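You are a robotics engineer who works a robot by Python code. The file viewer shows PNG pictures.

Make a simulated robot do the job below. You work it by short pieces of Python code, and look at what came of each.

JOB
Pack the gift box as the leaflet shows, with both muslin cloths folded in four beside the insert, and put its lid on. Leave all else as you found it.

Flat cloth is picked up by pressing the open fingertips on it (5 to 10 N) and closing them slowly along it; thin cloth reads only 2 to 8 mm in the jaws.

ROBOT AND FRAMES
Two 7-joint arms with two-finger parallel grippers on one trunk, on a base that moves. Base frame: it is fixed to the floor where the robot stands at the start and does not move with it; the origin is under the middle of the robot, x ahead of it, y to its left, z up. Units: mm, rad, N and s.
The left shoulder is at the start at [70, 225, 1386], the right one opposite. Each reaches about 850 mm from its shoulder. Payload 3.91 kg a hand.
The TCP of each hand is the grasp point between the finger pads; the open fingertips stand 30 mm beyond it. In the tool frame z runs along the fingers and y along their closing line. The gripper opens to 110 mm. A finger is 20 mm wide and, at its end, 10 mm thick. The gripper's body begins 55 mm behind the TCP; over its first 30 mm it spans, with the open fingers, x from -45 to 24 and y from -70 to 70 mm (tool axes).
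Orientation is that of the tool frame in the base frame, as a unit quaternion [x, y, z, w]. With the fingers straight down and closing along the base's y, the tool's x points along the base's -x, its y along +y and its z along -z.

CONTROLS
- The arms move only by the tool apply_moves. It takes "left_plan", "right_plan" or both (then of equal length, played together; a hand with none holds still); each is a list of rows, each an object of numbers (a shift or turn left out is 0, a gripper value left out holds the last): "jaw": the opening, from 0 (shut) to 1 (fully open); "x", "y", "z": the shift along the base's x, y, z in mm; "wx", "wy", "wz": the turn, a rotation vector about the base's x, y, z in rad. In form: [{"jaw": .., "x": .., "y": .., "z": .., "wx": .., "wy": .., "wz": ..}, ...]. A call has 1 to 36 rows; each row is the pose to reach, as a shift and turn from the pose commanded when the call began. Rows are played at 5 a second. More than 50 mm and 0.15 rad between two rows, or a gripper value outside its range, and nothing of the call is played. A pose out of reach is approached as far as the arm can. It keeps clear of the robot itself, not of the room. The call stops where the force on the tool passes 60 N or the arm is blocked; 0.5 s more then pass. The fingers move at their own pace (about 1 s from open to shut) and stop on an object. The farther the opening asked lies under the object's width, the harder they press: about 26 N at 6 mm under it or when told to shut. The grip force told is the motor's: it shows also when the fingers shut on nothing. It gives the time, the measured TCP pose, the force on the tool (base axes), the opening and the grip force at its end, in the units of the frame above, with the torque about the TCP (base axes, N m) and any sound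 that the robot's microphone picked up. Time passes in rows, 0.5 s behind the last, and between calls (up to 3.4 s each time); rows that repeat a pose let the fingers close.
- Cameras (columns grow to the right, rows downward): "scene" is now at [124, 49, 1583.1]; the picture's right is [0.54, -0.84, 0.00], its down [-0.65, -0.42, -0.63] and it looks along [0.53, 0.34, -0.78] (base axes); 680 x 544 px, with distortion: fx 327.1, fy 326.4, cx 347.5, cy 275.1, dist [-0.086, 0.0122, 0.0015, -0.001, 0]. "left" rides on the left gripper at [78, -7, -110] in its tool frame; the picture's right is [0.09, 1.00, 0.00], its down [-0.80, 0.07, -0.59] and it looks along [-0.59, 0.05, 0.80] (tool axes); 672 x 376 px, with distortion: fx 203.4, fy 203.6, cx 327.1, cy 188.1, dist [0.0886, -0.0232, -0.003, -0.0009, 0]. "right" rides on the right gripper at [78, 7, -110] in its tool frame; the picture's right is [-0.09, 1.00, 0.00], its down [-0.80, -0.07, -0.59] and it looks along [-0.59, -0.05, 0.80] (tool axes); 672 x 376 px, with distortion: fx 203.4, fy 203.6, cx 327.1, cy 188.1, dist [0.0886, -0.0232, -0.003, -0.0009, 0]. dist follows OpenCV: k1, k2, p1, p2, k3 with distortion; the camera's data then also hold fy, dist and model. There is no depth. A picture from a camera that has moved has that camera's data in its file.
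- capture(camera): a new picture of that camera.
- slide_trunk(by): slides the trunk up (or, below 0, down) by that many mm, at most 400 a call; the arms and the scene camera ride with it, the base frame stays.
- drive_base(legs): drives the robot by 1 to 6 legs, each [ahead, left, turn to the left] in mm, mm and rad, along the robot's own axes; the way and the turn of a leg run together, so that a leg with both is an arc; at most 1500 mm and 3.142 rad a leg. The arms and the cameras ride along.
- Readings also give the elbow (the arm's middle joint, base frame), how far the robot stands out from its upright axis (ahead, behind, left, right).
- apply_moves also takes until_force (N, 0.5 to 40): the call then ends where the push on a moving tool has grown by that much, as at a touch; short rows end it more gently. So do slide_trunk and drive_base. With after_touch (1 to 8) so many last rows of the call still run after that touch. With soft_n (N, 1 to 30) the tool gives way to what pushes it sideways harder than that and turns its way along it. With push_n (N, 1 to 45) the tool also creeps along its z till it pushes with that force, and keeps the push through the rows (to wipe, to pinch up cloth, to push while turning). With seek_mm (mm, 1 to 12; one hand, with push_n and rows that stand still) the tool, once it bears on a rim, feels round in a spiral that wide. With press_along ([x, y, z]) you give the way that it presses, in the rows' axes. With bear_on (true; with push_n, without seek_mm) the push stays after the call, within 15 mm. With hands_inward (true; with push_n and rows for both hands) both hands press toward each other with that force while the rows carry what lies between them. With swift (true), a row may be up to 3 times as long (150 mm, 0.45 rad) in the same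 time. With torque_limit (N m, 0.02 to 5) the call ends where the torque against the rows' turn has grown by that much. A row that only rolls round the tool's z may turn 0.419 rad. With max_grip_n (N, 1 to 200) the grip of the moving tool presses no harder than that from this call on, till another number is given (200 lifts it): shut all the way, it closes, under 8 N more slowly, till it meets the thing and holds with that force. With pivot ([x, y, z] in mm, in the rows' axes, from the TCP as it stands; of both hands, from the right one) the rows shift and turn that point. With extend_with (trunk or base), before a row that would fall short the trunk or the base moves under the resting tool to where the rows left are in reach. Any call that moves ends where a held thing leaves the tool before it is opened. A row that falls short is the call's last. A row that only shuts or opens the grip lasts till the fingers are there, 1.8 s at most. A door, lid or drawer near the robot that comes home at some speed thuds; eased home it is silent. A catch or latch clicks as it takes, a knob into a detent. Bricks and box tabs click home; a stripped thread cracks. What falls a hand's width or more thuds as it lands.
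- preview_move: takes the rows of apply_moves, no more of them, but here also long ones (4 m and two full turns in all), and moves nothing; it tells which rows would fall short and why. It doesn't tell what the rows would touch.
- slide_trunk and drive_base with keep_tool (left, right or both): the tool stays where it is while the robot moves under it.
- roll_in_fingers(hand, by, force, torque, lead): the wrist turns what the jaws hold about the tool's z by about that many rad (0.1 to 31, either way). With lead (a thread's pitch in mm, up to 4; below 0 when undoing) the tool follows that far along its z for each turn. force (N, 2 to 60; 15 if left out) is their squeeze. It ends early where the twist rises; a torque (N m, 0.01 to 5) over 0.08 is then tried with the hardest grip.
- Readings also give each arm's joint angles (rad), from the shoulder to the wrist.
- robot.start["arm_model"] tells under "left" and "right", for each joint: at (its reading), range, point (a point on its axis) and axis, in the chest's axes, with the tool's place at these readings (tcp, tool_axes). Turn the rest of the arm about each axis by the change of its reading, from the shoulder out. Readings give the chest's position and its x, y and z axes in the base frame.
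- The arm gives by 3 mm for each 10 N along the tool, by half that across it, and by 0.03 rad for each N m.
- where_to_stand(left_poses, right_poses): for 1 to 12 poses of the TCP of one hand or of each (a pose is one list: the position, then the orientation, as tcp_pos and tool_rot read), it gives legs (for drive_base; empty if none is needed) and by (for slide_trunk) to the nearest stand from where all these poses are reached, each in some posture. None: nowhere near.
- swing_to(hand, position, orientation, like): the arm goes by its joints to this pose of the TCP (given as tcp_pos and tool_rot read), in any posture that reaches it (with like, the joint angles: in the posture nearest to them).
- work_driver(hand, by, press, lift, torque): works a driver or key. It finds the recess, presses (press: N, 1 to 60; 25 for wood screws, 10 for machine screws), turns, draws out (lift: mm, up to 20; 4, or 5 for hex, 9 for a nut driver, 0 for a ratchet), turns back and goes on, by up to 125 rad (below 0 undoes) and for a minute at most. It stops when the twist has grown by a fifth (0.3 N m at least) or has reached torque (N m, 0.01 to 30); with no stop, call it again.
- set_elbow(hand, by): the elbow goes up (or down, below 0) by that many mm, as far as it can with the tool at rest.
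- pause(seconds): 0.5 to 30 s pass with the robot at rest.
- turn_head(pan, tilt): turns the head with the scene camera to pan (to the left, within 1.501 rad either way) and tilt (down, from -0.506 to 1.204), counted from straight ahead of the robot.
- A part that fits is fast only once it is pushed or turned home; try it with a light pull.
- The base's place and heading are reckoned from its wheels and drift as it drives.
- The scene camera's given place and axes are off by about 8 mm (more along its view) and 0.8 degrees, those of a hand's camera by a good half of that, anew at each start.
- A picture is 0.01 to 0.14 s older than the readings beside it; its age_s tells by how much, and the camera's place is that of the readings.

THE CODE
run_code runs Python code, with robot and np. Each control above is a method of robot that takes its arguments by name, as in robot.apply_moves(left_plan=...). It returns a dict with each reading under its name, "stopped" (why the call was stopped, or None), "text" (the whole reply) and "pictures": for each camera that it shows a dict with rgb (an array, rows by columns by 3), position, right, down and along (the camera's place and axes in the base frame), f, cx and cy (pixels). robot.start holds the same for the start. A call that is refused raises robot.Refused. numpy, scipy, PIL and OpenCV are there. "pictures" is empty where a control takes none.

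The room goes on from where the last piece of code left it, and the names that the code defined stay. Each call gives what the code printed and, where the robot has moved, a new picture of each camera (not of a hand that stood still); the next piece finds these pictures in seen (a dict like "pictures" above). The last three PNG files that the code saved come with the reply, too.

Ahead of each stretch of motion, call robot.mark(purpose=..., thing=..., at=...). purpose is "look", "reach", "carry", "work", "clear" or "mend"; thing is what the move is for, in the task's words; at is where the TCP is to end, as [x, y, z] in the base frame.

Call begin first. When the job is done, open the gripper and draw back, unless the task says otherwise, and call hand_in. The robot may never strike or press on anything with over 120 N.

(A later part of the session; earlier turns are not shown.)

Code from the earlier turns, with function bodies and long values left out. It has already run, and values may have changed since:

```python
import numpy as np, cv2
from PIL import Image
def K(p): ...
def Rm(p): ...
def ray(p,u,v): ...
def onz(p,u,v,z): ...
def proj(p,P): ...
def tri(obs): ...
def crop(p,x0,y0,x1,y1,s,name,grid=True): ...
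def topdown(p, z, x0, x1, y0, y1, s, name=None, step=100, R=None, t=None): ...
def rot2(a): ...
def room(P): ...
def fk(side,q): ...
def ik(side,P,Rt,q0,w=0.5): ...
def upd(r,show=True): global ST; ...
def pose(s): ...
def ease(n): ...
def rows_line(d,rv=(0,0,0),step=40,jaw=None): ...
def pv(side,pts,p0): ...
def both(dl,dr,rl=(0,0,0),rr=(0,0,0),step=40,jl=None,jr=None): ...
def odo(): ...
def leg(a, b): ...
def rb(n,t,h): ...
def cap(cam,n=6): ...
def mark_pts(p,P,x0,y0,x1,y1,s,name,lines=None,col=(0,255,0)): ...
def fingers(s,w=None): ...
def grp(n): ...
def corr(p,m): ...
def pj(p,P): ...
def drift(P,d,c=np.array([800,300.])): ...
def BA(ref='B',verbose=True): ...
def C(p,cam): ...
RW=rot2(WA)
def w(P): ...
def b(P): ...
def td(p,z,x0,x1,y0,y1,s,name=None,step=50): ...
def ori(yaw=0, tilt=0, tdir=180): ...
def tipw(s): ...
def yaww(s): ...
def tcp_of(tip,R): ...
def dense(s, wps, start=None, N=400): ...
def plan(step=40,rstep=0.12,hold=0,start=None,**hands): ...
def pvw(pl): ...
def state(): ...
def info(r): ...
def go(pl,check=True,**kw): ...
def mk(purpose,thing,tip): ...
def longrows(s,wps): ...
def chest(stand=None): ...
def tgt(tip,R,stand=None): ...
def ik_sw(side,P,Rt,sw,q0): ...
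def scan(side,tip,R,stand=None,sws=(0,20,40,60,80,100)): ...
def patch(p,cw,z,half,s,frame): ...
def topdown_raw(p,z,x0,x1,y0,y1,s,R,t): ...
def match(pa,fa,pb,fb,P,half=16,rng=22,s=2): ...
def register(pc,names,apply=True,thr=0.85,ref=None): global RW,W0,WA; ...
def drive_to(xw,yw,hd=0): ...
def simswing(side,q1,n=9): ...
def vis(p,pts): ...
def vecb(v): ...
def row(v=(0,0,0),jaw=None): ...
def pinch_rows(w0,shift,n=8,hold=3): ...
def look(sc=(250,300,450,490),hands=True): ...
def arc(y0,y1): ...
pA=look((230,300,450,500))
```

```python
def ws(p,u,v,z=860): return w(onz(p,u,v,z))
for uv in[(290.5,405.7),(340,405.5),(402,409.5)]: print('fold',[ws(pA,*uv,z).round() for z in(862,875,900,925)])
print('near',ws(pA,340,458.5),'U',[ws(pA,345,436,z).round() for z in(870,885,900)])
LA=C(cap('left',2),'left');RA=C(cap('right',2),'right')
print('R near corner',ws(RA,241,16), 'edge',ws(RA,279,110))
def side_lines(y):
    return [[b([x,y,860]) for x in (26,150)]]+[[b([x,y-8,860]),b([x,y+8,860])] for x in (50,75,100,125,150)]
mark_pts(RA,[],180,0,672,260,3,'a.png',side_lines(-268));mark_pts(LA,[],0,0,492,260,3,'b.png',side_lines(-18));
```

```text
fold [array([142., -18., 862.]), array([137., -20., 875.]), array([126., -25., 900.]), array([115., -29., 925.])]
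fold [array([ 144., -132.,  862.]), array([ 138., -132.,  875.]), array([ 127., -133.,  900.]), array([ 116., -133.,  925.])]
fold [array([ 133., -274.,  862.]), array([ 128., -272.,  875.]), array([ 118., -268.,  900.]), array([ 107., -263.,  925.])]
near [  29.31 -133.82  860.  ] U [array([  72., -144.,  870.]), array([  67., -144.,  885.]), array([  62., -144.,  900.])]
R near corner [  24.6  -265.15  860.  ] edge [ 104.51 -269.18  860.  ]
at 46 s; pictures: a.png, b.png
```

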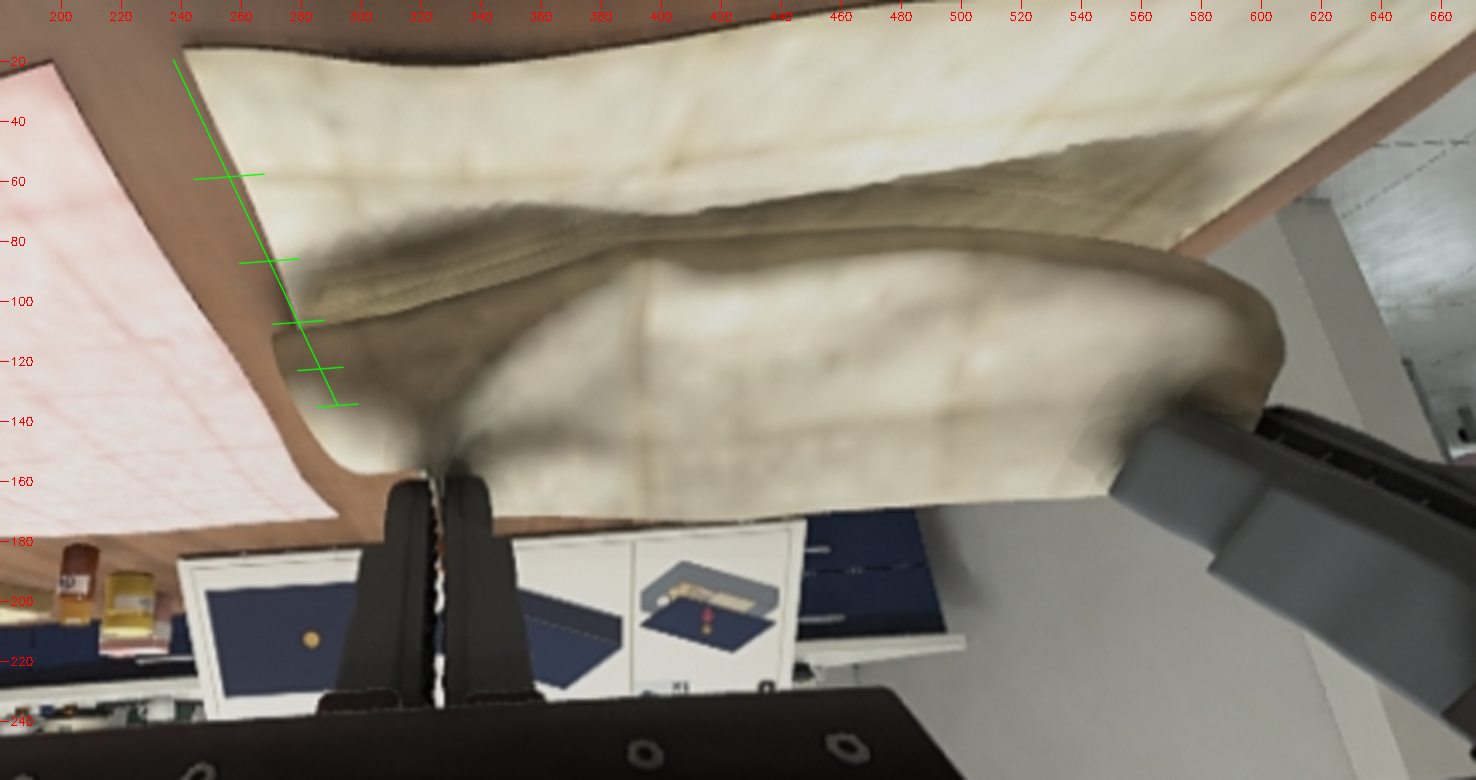

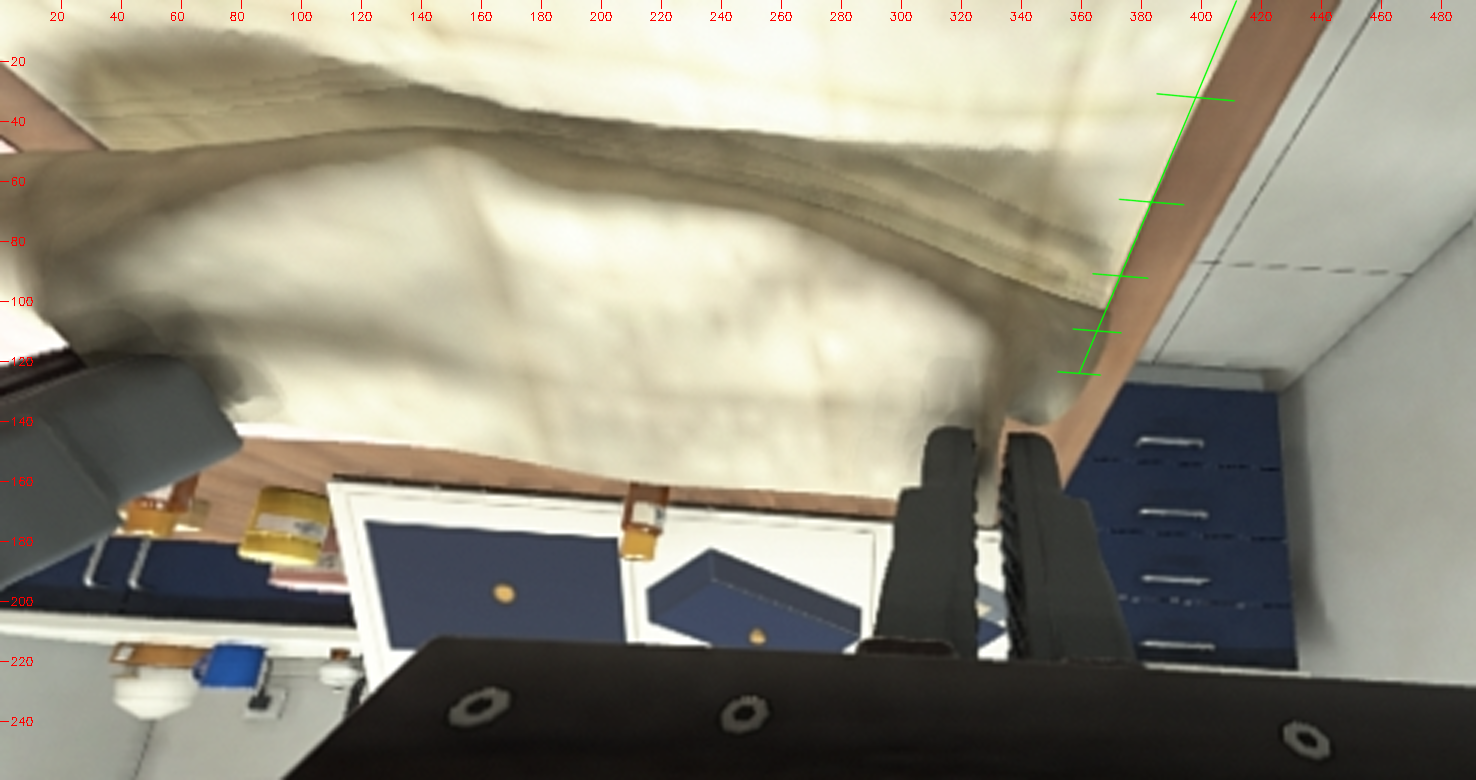

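```python
for th in(55,65,75):
    def path(y): return [([55,y,942],ori(0,th)),([35,y,915],ori(0,th)),([20,y,885],ori(0,th))]
    print(th,pvw(dict(left_plan=longrows('left',path(-54)),right_plan=longrows('right',path(-231)))))
```

```text
55 every row is in reach
65 every row is in reach
75 every row is in reach
at 46 s; pictures: scene
```

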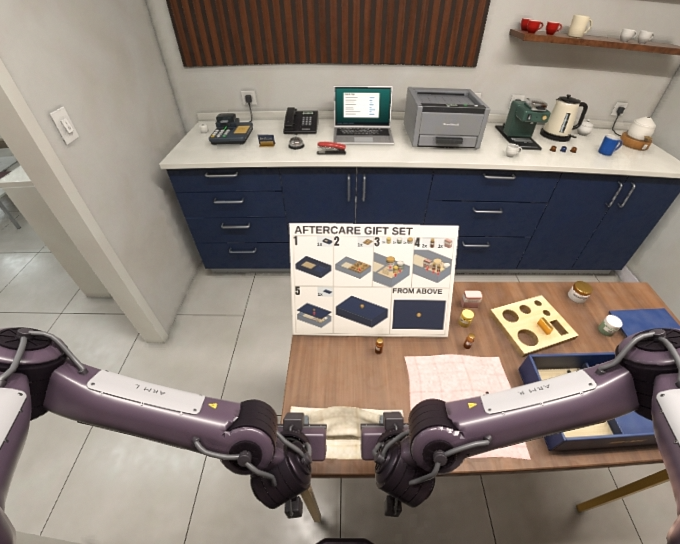

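```python
mk("work","fold the cream muslin cloth in half",[64,-55,948])
go(plan(step=22,left=[([80,-55,955],ori(0,58)),([66,-55,950],ori(0,75))],right=[([80,-228,955],ori(0,58)),([66,-228,950],ori(0,75))]))
pA=look((230,340,450,520))
```

```text
t 48.2 stopped: None ["left joints allow a turn about the tool's z of: [2.269, 0.0]", "right joints allow a turn about the tool's z of: [0.0, -2.269]"]
  left tip [ 65.42 -56.41 948.56] yaw 0.13 tilt 75.2 F [-0.47  0.79  0.2 ] w 2.6 g 5.8 q [1.203, 0.134, -2.571, 1.906, -0.442, -1.969, 2.993]
  right tip [  64.53 -227.91  951.26] yaw -0.07 tilt 75.0 F [ 0.06 -0.13 -0.6 ] w 2.4 g 10.5 q [1.206, 0.133, -2.562, 1.916, -0.468, -1.97, 3.007]
at 49 s; pictures: scene, right, left, a.png, b.png
```

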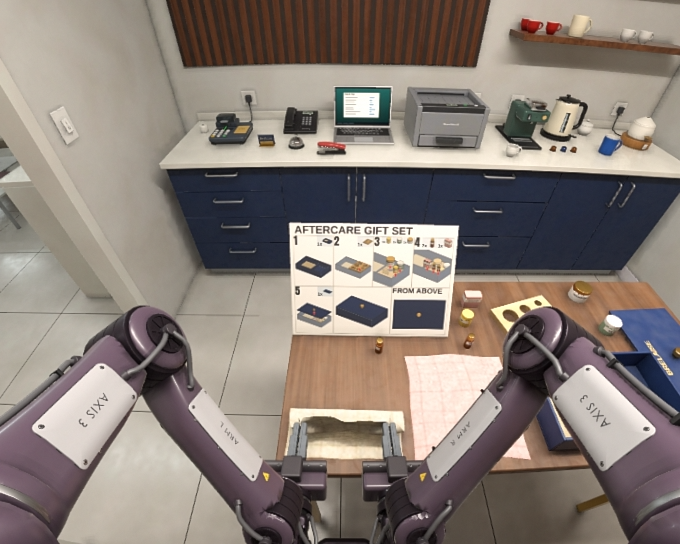

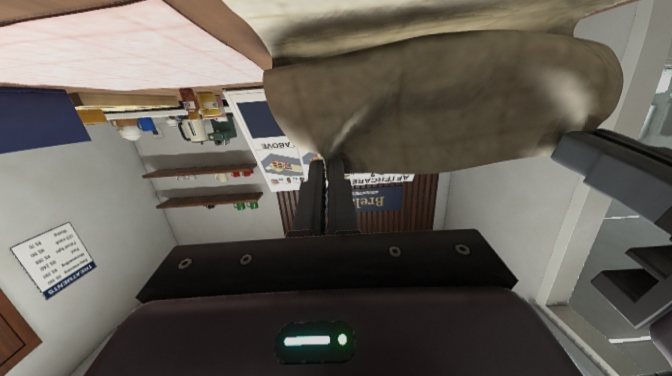

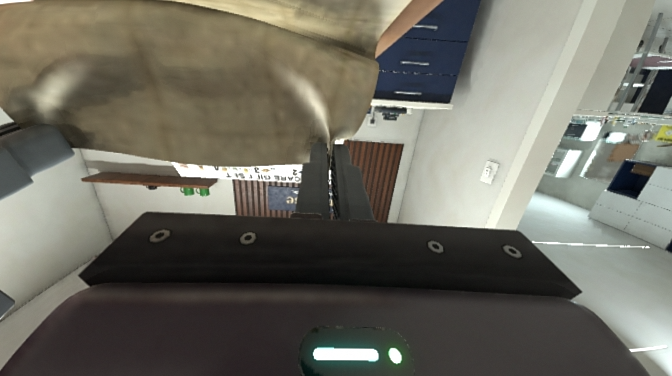

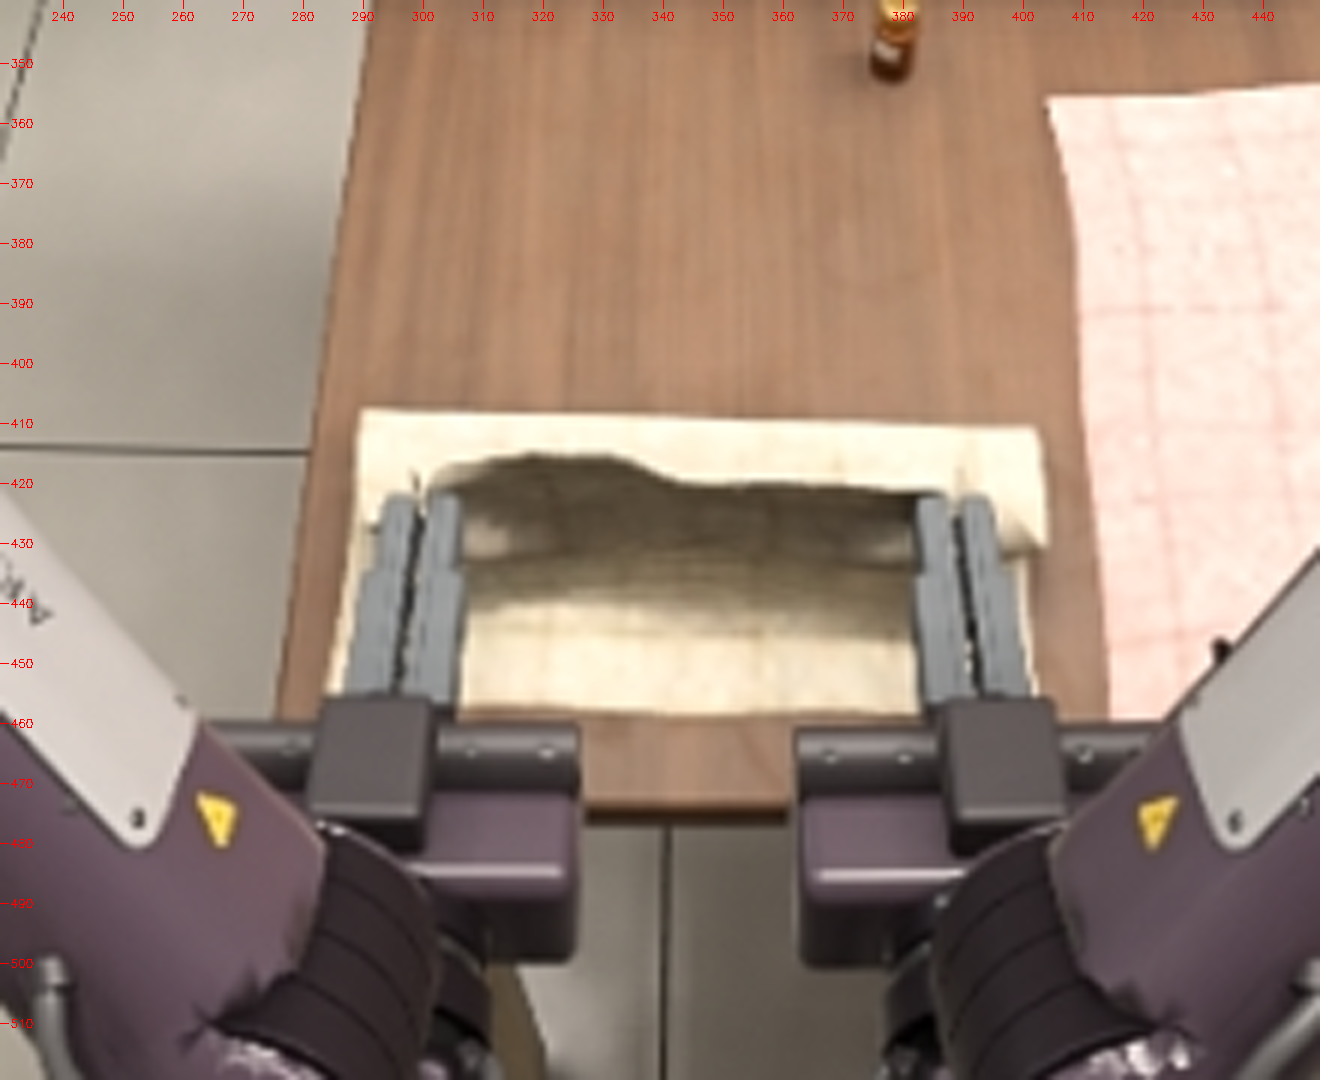

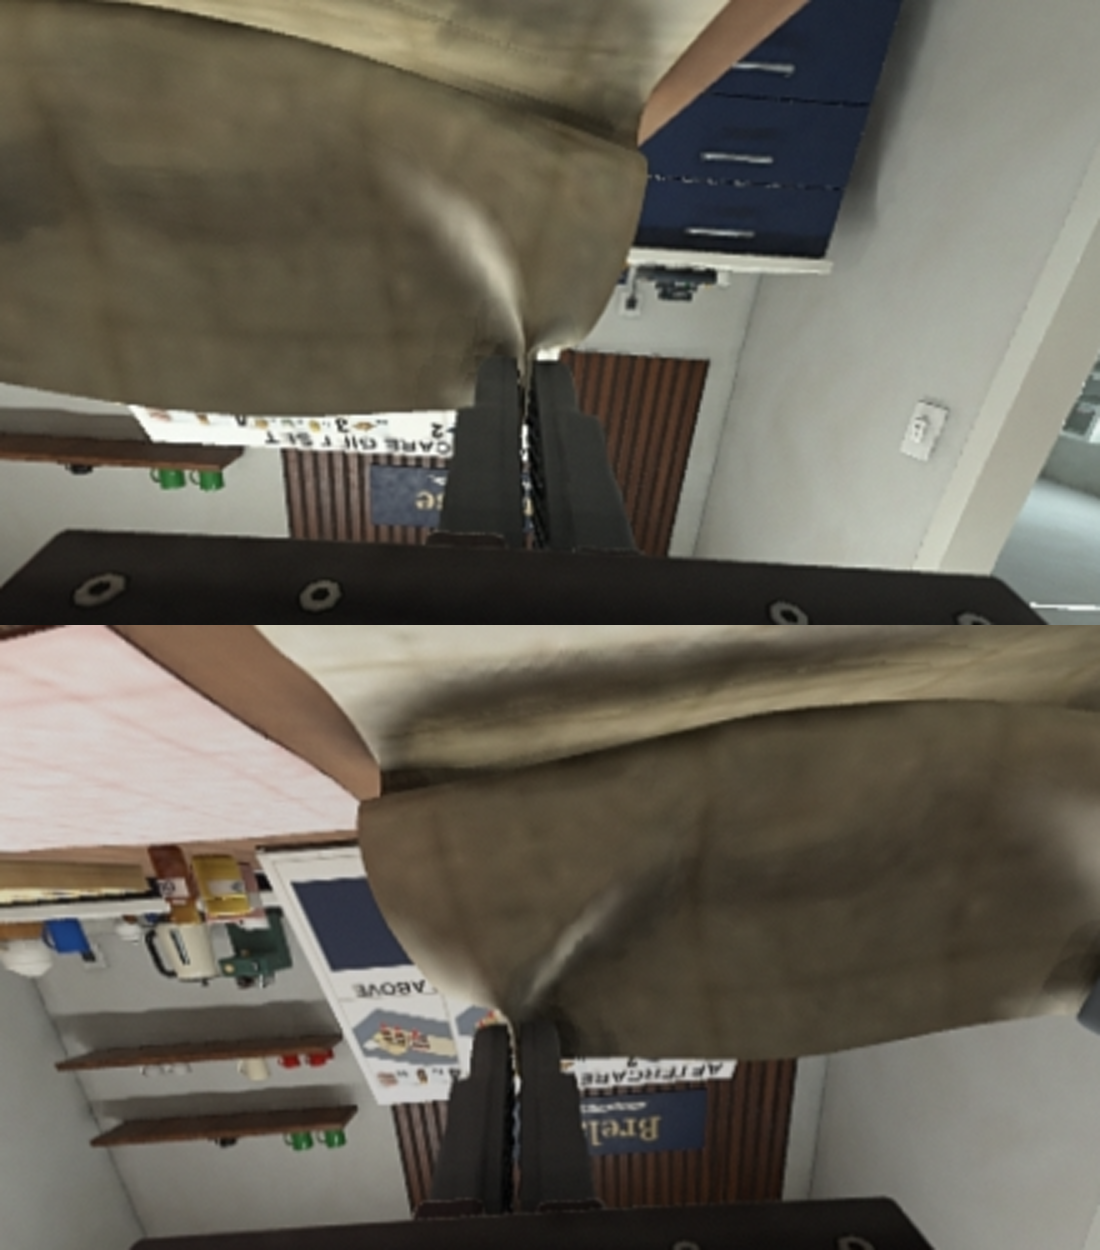

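```python
def relay(y): return [([100,y,972],ori(0,66)),([130,y,992],ori(0,62)),([160,y,986],ori(0,60))]
def down(y): return [([125,y,962],ori(0,66)),([88,y,928],ori(0,72))]
mk("mend","fold line of the cream muslin cloth",[88,-55,928])
pl=plan(step=20,left=relay(-56)+down(-56),right=relay(-228)+down(-228));print(len(pl['left_plan']))
go(pl)
pA=look((230,340,450,520))
```

```text
12
t 51.6 stopped: None ["left joints allow a turn about the tool's z of: [2.443, 0.0]", "right joints allow a turn about the tool's z of: [0.0, -2.443]"]
  left tip [ 88.42 -54.8  928.75] yaw 0.26 tilt 71.6 F [-0.64 -0.63 -0.4 ] w 2.6 g 5.3 q [1.236, 0.127, -2.58, 1.862, -0.421, -1.838, 2.985]
  right tip [  89.68 -227.88  930.09] yaw -0.12 tilt 71.9 F [0.06 0.19 0.5 ] w 2.4 g 11.3 q [1.243, 0.117, -2.58, 1.857, -0.424, -1.831, 2.978]
at 52 s; pictures: scene, right, left, a.png, b.png
```

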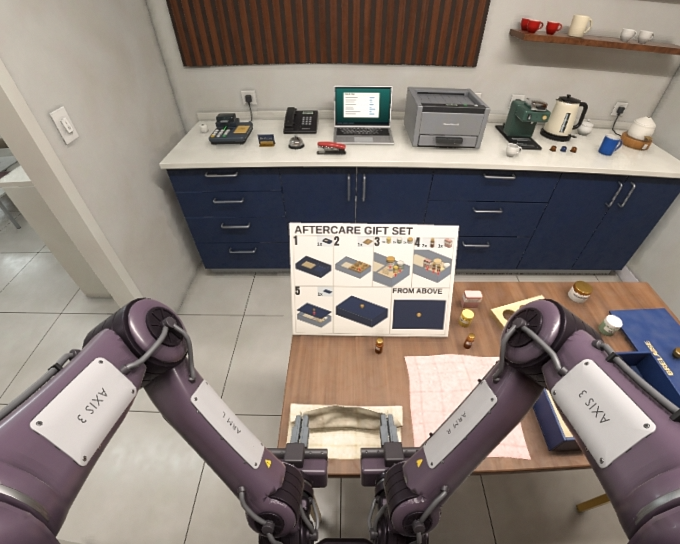

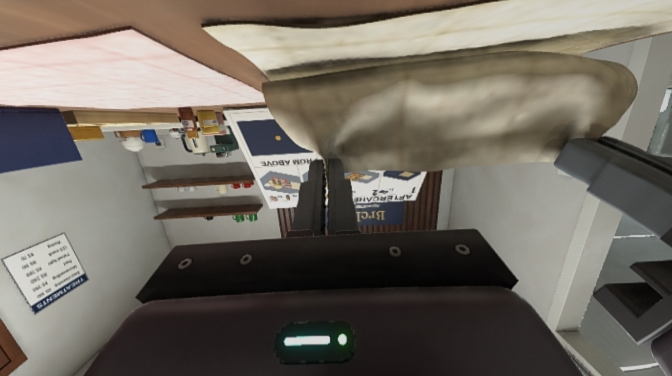

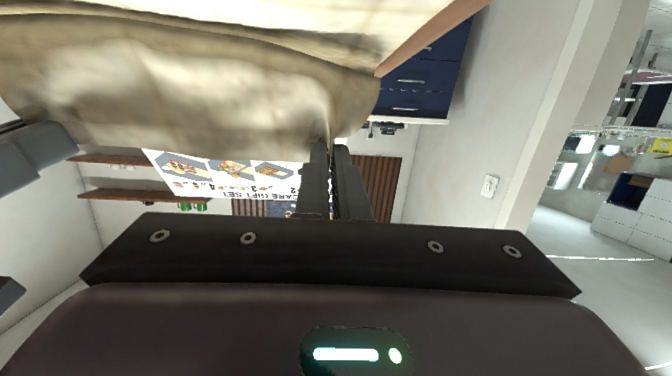

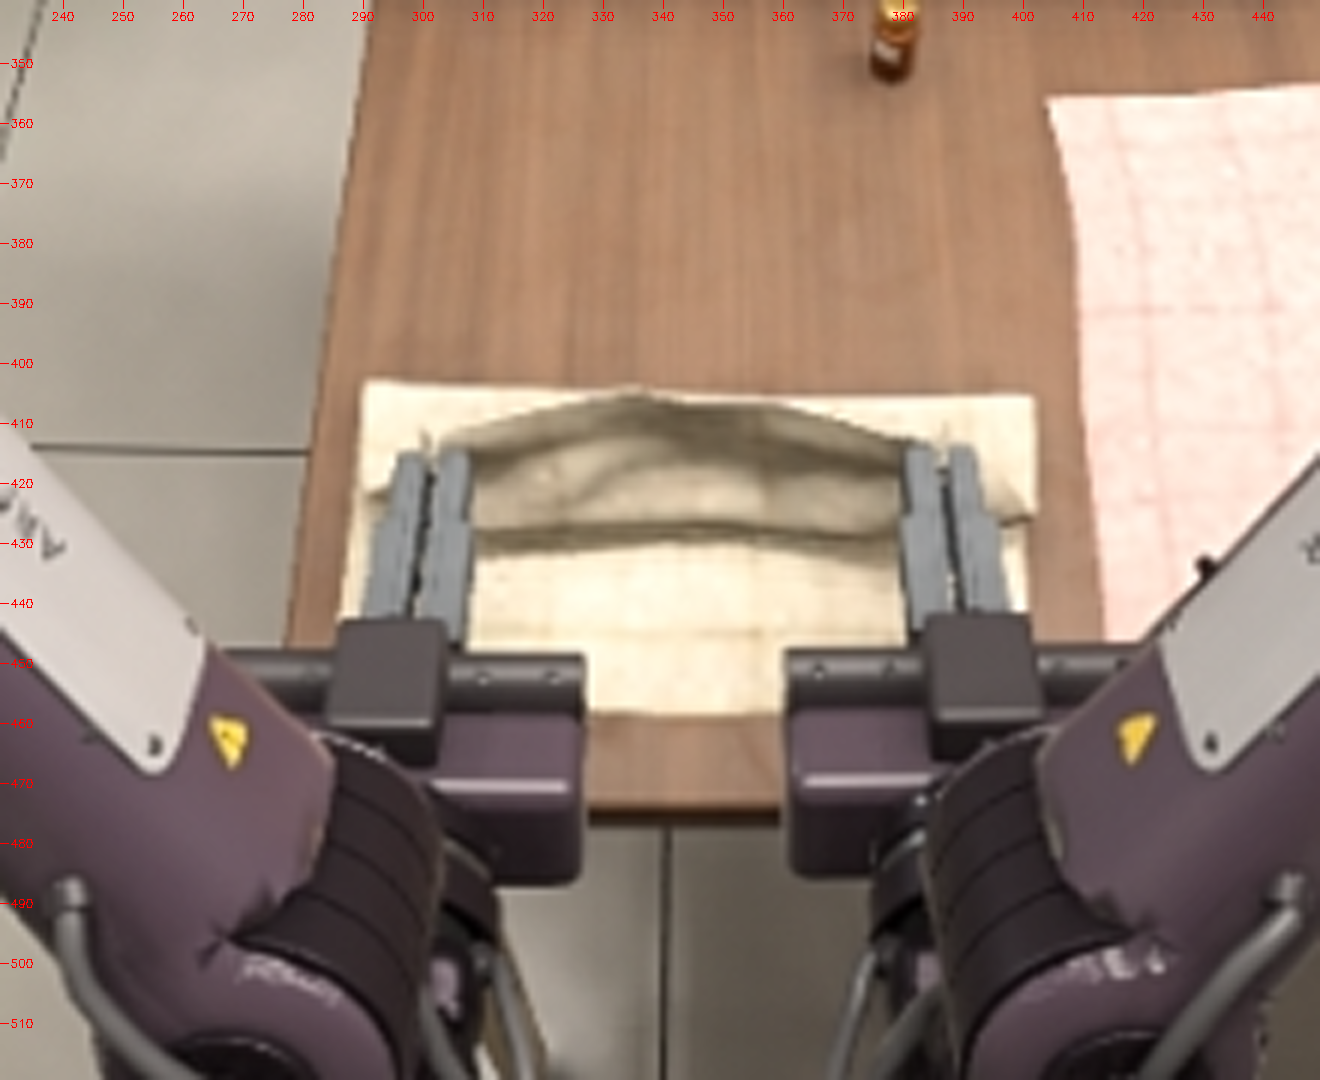

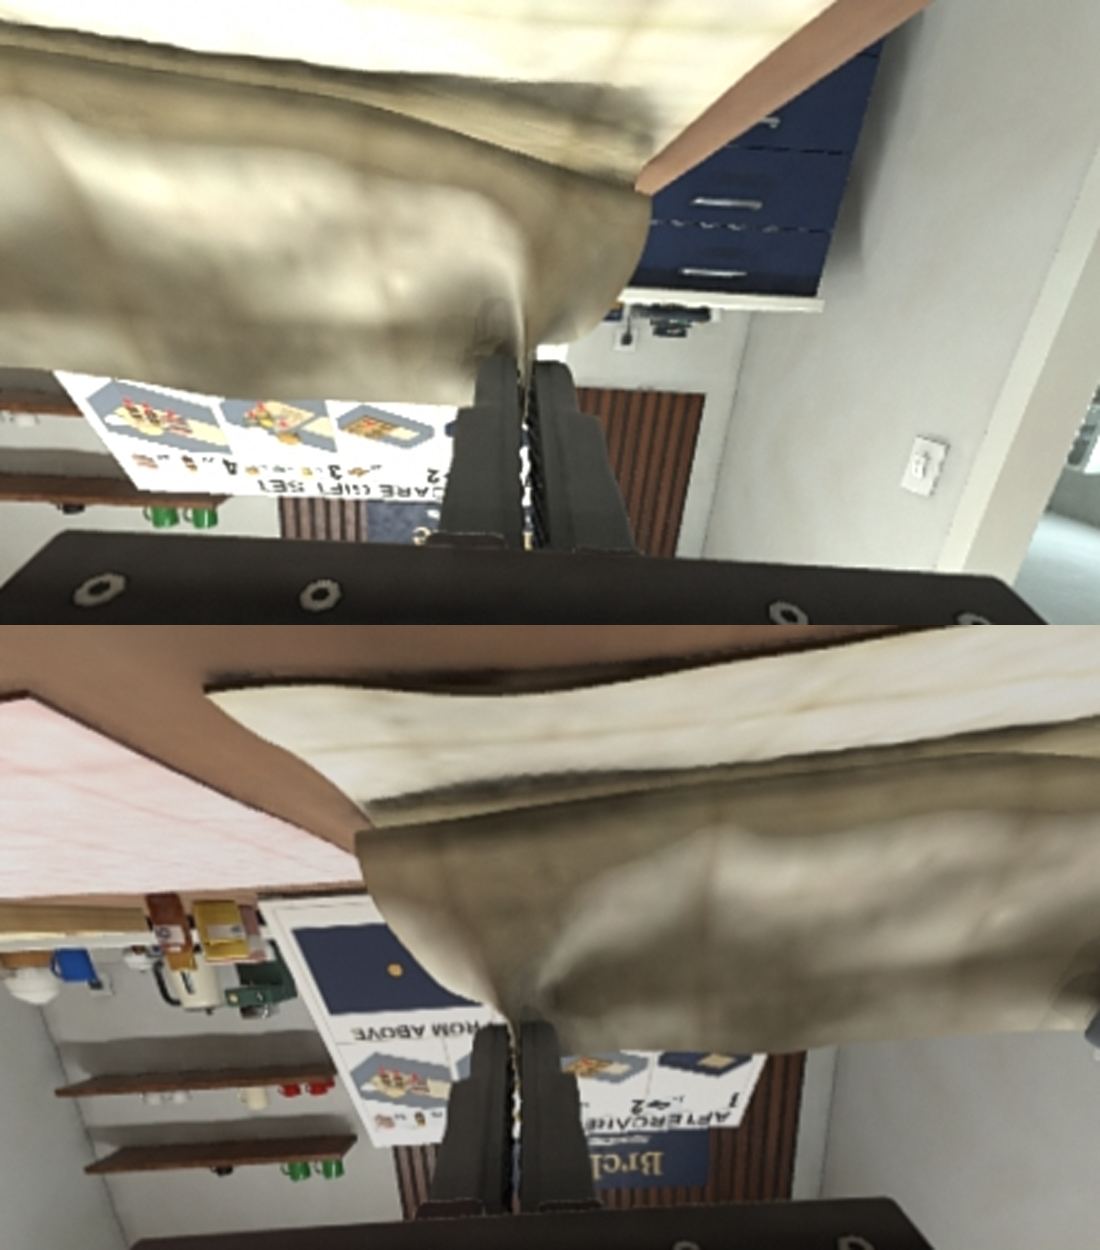

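```python
mk("work","fold the cream muslin cloth in half",[30,-52,893])
go(plan(step=16,left=[([52,-53,917],ori(0,73)),([28,-52,892],ori(0,74))],right=[([52,-230,917],ori(0,73)),([28,-231,892],ori(0,74))]))
pA=look((230,340,450,520))
```

```text
Traceback (most recent call last):
  File "code36", line 3, in <module>
    go(plan(step=16,left=[([52,-53,917],ori(0,73)),([28,-52,892],ori(0,74))],right=[([52,-230,917],ori(0,73)),([28,-231,892],ori(0,74))]))
    ~~^^^^^^^^^^^^^^^^^^^^^^^^^^^^^^^^^^^^^^^^^^^^^^^^^^^^^^^^^^^^^^^^^^^^^^^^^^^^^^^^^^^^^^^^^^^^^^^^^^^^^^^^^^^^^^^^^^^^^^^^^^^^^^^^^^^^
  File "code21", line 52, in go
    if 'every row is in reach' not in t: raise RuntimeError(t)
                                         ^^^^^^^^^^^^^^^^^^^^^
RuntimeError: left hand would fall short: row 1, 2, 3, 4, 5, 6 (row 1: joint 3, 7 at its end (1 is at the shoulder); short by 7.0 mm and 0.017 rad; another posture of the arm reaches the last pose; with extend_with the robot looks for a place from which the rows are in reach)
right hand would fall short: row 1, 2, 3, 4, 5, 6 (row 1: joint 3, 7 at its end (1 is at the shoulder); short by 8.0 mm and 0.017 rad; another posture of the arm reaches the last pose; with extend_with the robot looks for a place from which the rows are in reach)
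at 52 s; pictures: scene
```

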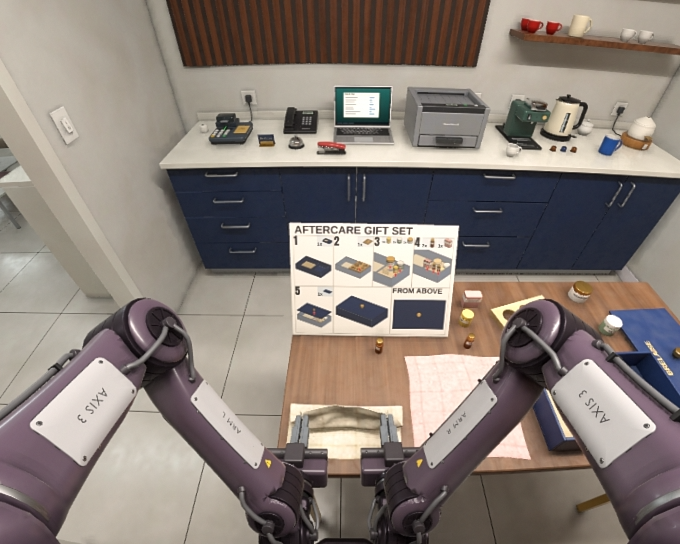

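```python
def oo(s,th,out): # tilt toward me, wrist swung outward by 'out' deg
    sg=-1 if s=='left' else 1
    return ori(sg*out,th,180+sg*out)
for th,out in[(70,0),(66,0),(62,0),(58,0),(72,6),(72,12),(66,8),(72,-8)]:
    pl=plan(step=16,left=[([52,-53,917],oo('left',th,out)),([28,-52,892],oo('left',th,out))],right=[([52,-230,917],oo('right',th,out)),([28,-231,892],oo('right',th,out))])
    print(th,out,pvw(pl)[:150].replace('\n',' '))
```

```text
70 0 left hand would fall short: row 2, 3, 4, 5, 6 (row 2: joint 3, 7 at its end (1 is at the shoulder); short by 8.0 mm and 0.017 rad; another posture of 
66 0 left hand would fall short: row 5, 6 (row 5: joint 3, 7 at its end (1 is at the shoulder); short by 17.0 mm and 0.017 rad; another posture of the arm 
62 0 every row is in reach
58 0 every row is in reach
72 6 left hand would fall short: row 1, 2, 3, 4, 5, 6 (row 1: joint 3, 7 at its end (1 is at the shoulder); short by 7.0 mm and 0.035 rad; another posture 
72 12 left hand would fall short: row 1, 2, 3, 4, 5, 6 (row 1: joint 3, 7 at its end (1 is at the shoulder); short by 7.0 mm and 0.052 rad; another posture 
66 8 left hand would fall short: row 1, 2, 3, 4, 5, 6 (row 1: joint 3, 7 at its end (1 is at the shoulder); short by 7.0 mm and 0.035 rad; another posture 
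72 -8 every row is in reach
at 52 s; pictures: scene
```

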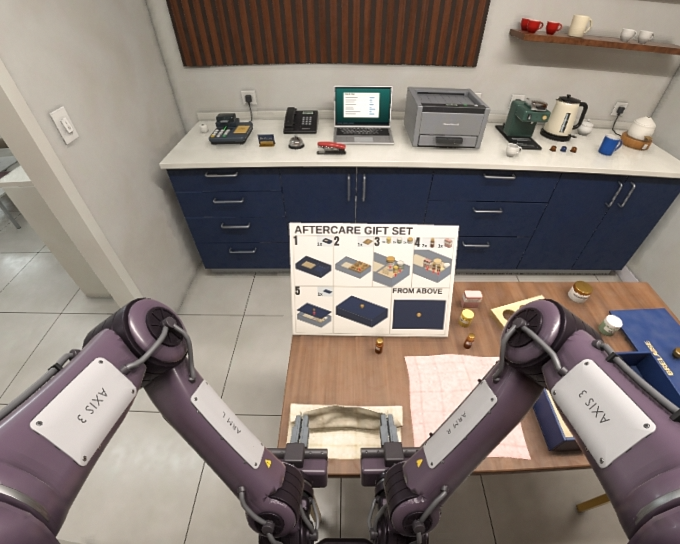

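```python
for th,out in[(70,-4),(68,-4),(68,-6),(62,0)]:
    pl=plan(step=16,left=[([52,-53,917],oo('left',th,out)),([28,-52,892],oo('left',th,out))],right=[([52,-230,917],oo('right',th,out)),([28,-231,892],oo('right',th,out))])
    if 'every row' in pvw(pl): break
print(th,out)
mk("work","fold the cream muslin cloth in half",[28,-52,892])
go(pl)
pA=look((230,340,450,520))
```

```text
70 -4
t 53.4 stopped: None ["left joints allow a turn about the tool's z of: [2.443, 0.0]", "right joints allow a turn about the tool's z of: [0.0, -2.443]"]
  left tip [ 28.65 -52.2  892.03] yaw 3.44 tilt 70.4 F [-0.92 -0.22  0.3 ] w 2.6 g 5.0 q [1.028, 0.113, -2.562, 1.768, -0.426, -1.944, 3.016]
  right tip [  26.52 -232.01  889.36] yaw -3.88 tilt 70.2 F [0.41 0.28 0.4 ] w 2.4 g 10.3 q [1.025, 0.101, -2.566, 1.759, -0.417, -1.937, 3.012]
at 53 s; pictures: scene, right, left, a.png, b.png
```

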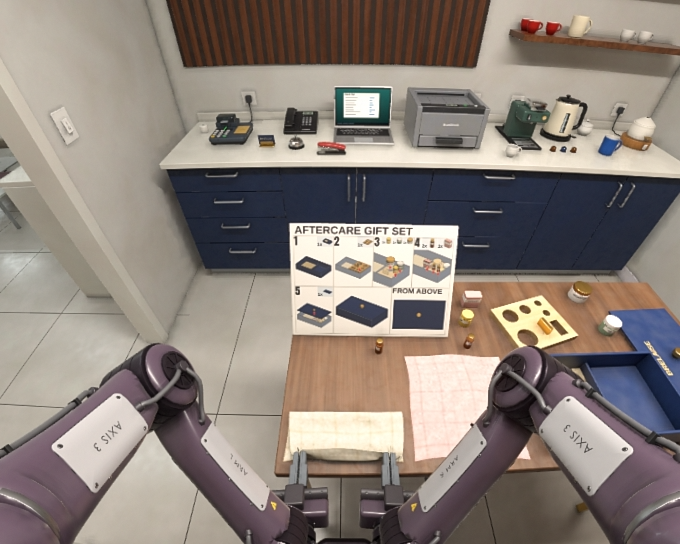

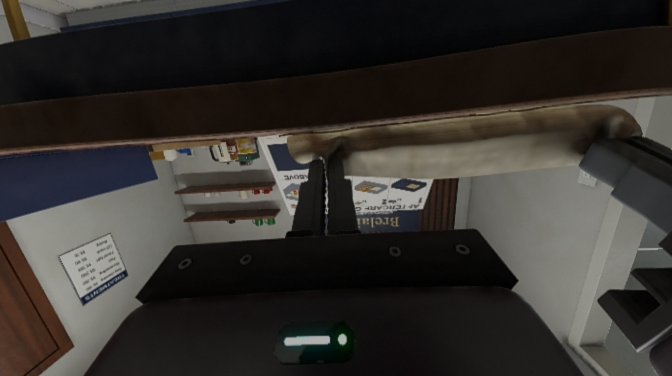

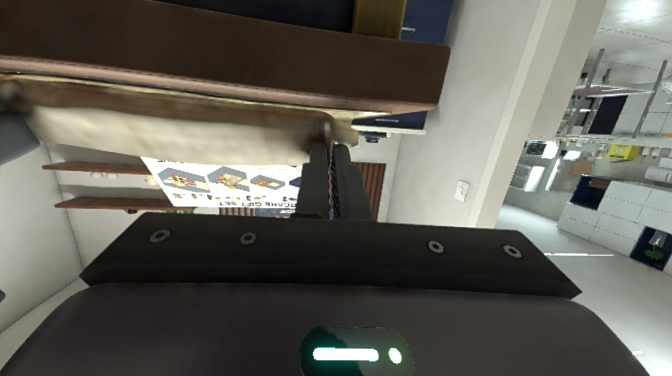

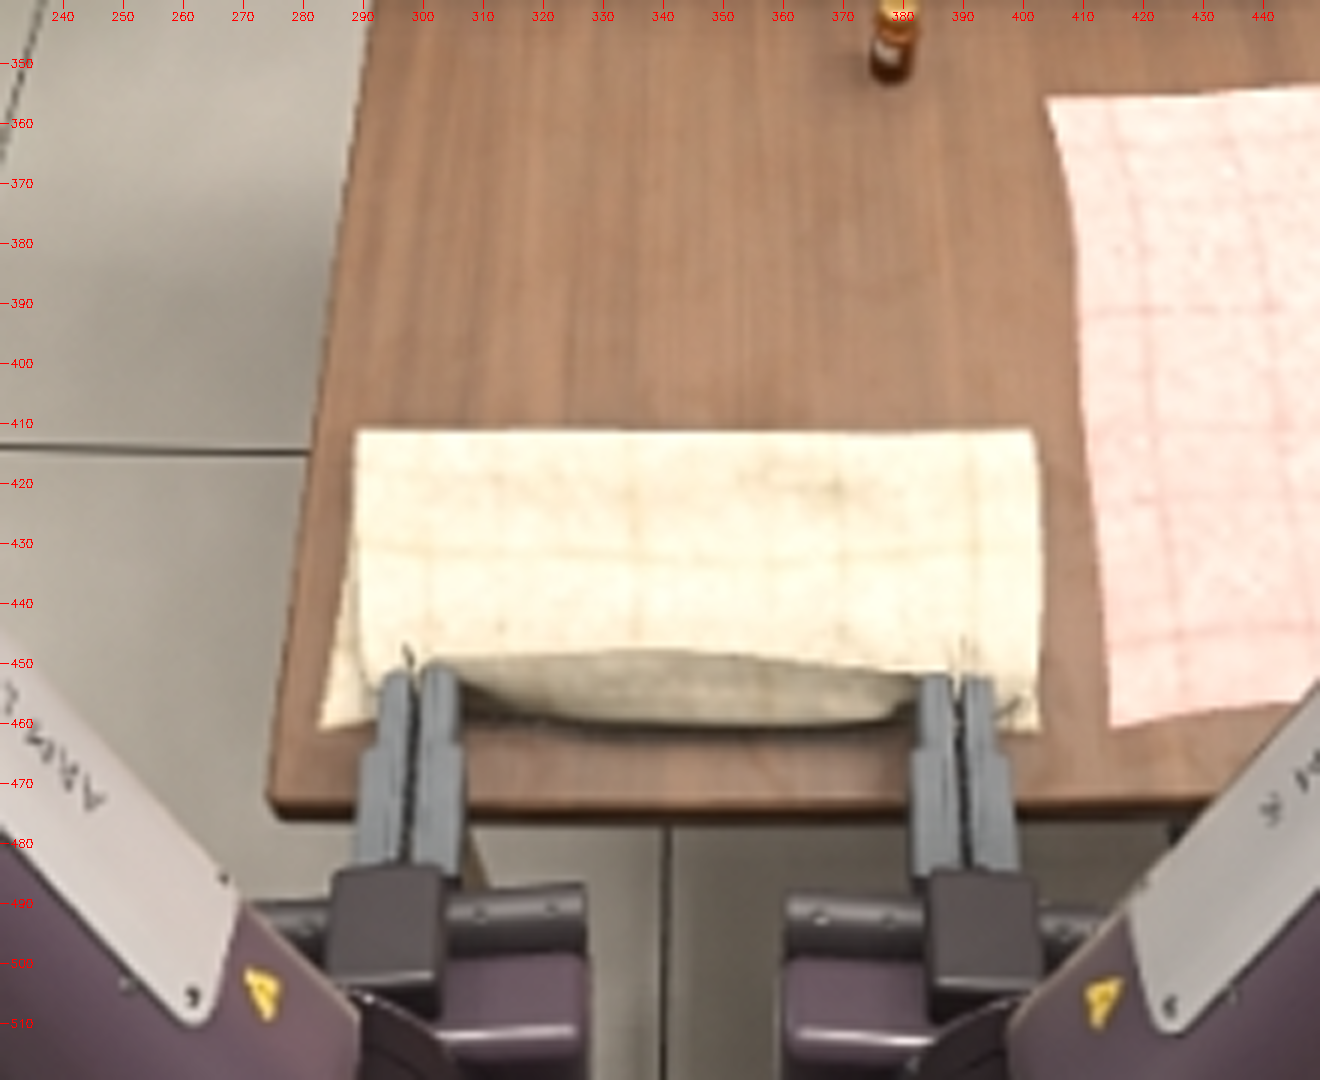

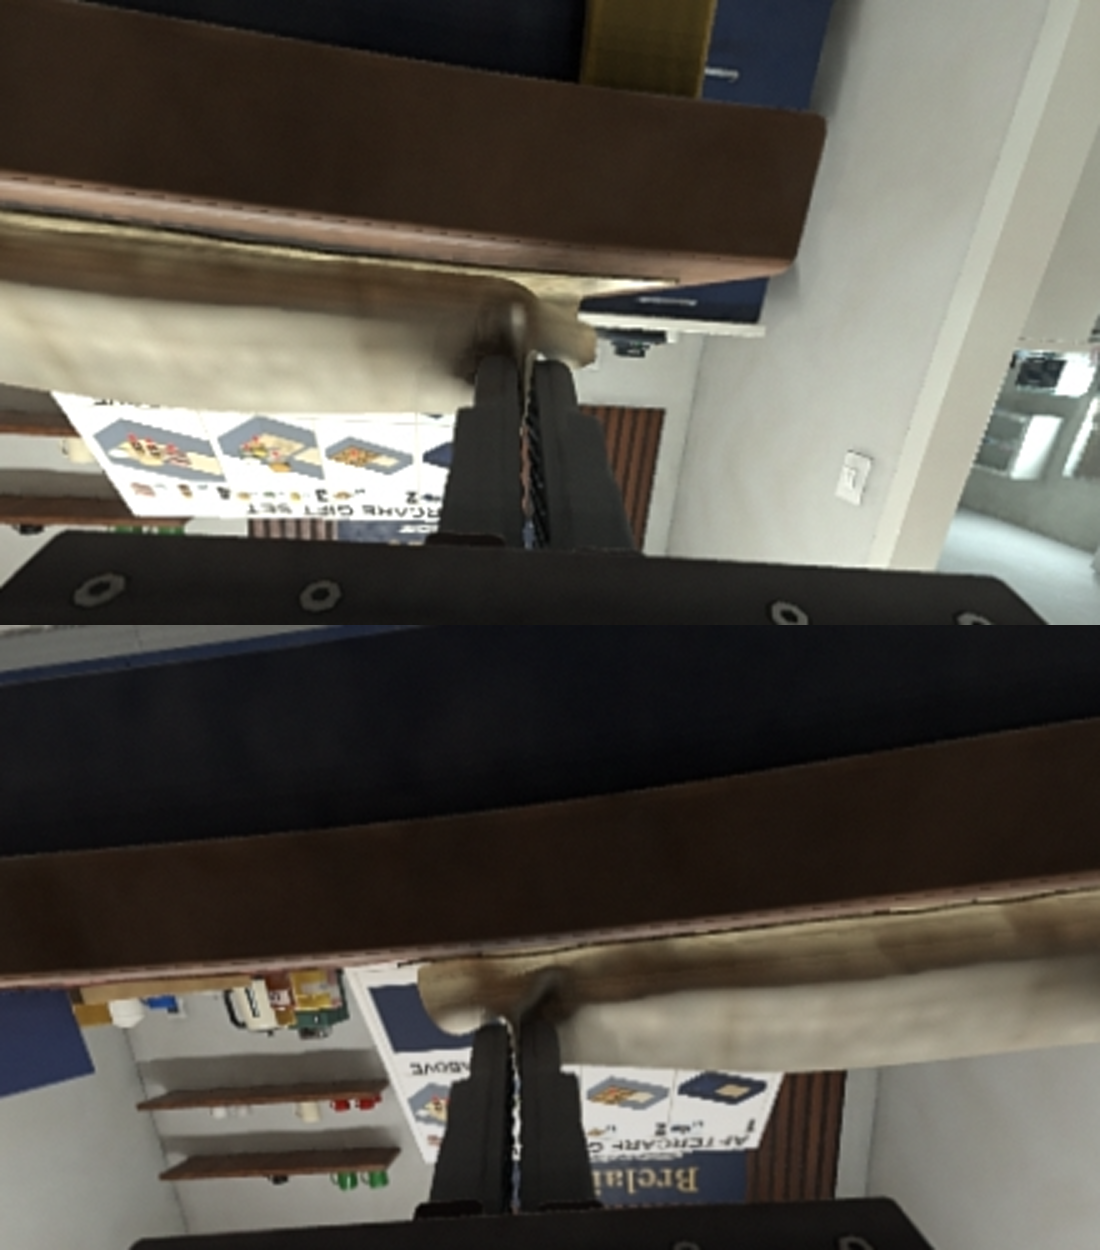

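```python
def path(s,y):
    return [([68,y,945],oo(s,66,-2)),([118,y,995],oo(s,60,0)),([165,y,989],oo(s,58,0)),([128,y,960],oo(s,64,0)),([92,y,925],oo(s,68,-3)),([64,y,893],oo(s,72,-4))]
pl=plan(step=20,left=path('left',-53),right=path('right',-231));print(len(pl['left_plan']))
mk("mend","fold line of the cream muslin cloth",[64,-53,893])
go(pl)
pA=look((230,340,450,520))
print([ws(pA,*uv,865).round() for uv in [(290,403),(402,405)]])
```

```text
19
t 57.7 stopped: None ["left joints allow a turn about the tool's z of: [2.443, 0.0]", "right joints allow a turn about the tool's z of: [0.0, -2.443]"]
  left tip [ 61.97 -51.83 891.42] yaw 4.20 tilt 71.6 F [ 0.44 -0.89 -0.9 ] w 2.6 g 5.8 q [1.087, 0.099, -2.581, 1.731, -0.368, -1.874, 2.978]
  right tip [  64.11 -229.81  895.96] yaw -3.93 tilt 71.9 F [-0.38  0.76 -0.5 ] w 2.4 g 10.8 q [1.1, 0.089, -2.581, 1.74, -0.356, -1.876, 2.96]
[array([147., -17., 865.]), array([ 142., -275.,  865.])]
at 58 s; pictures: scene, right, left, a.png, b.png
```

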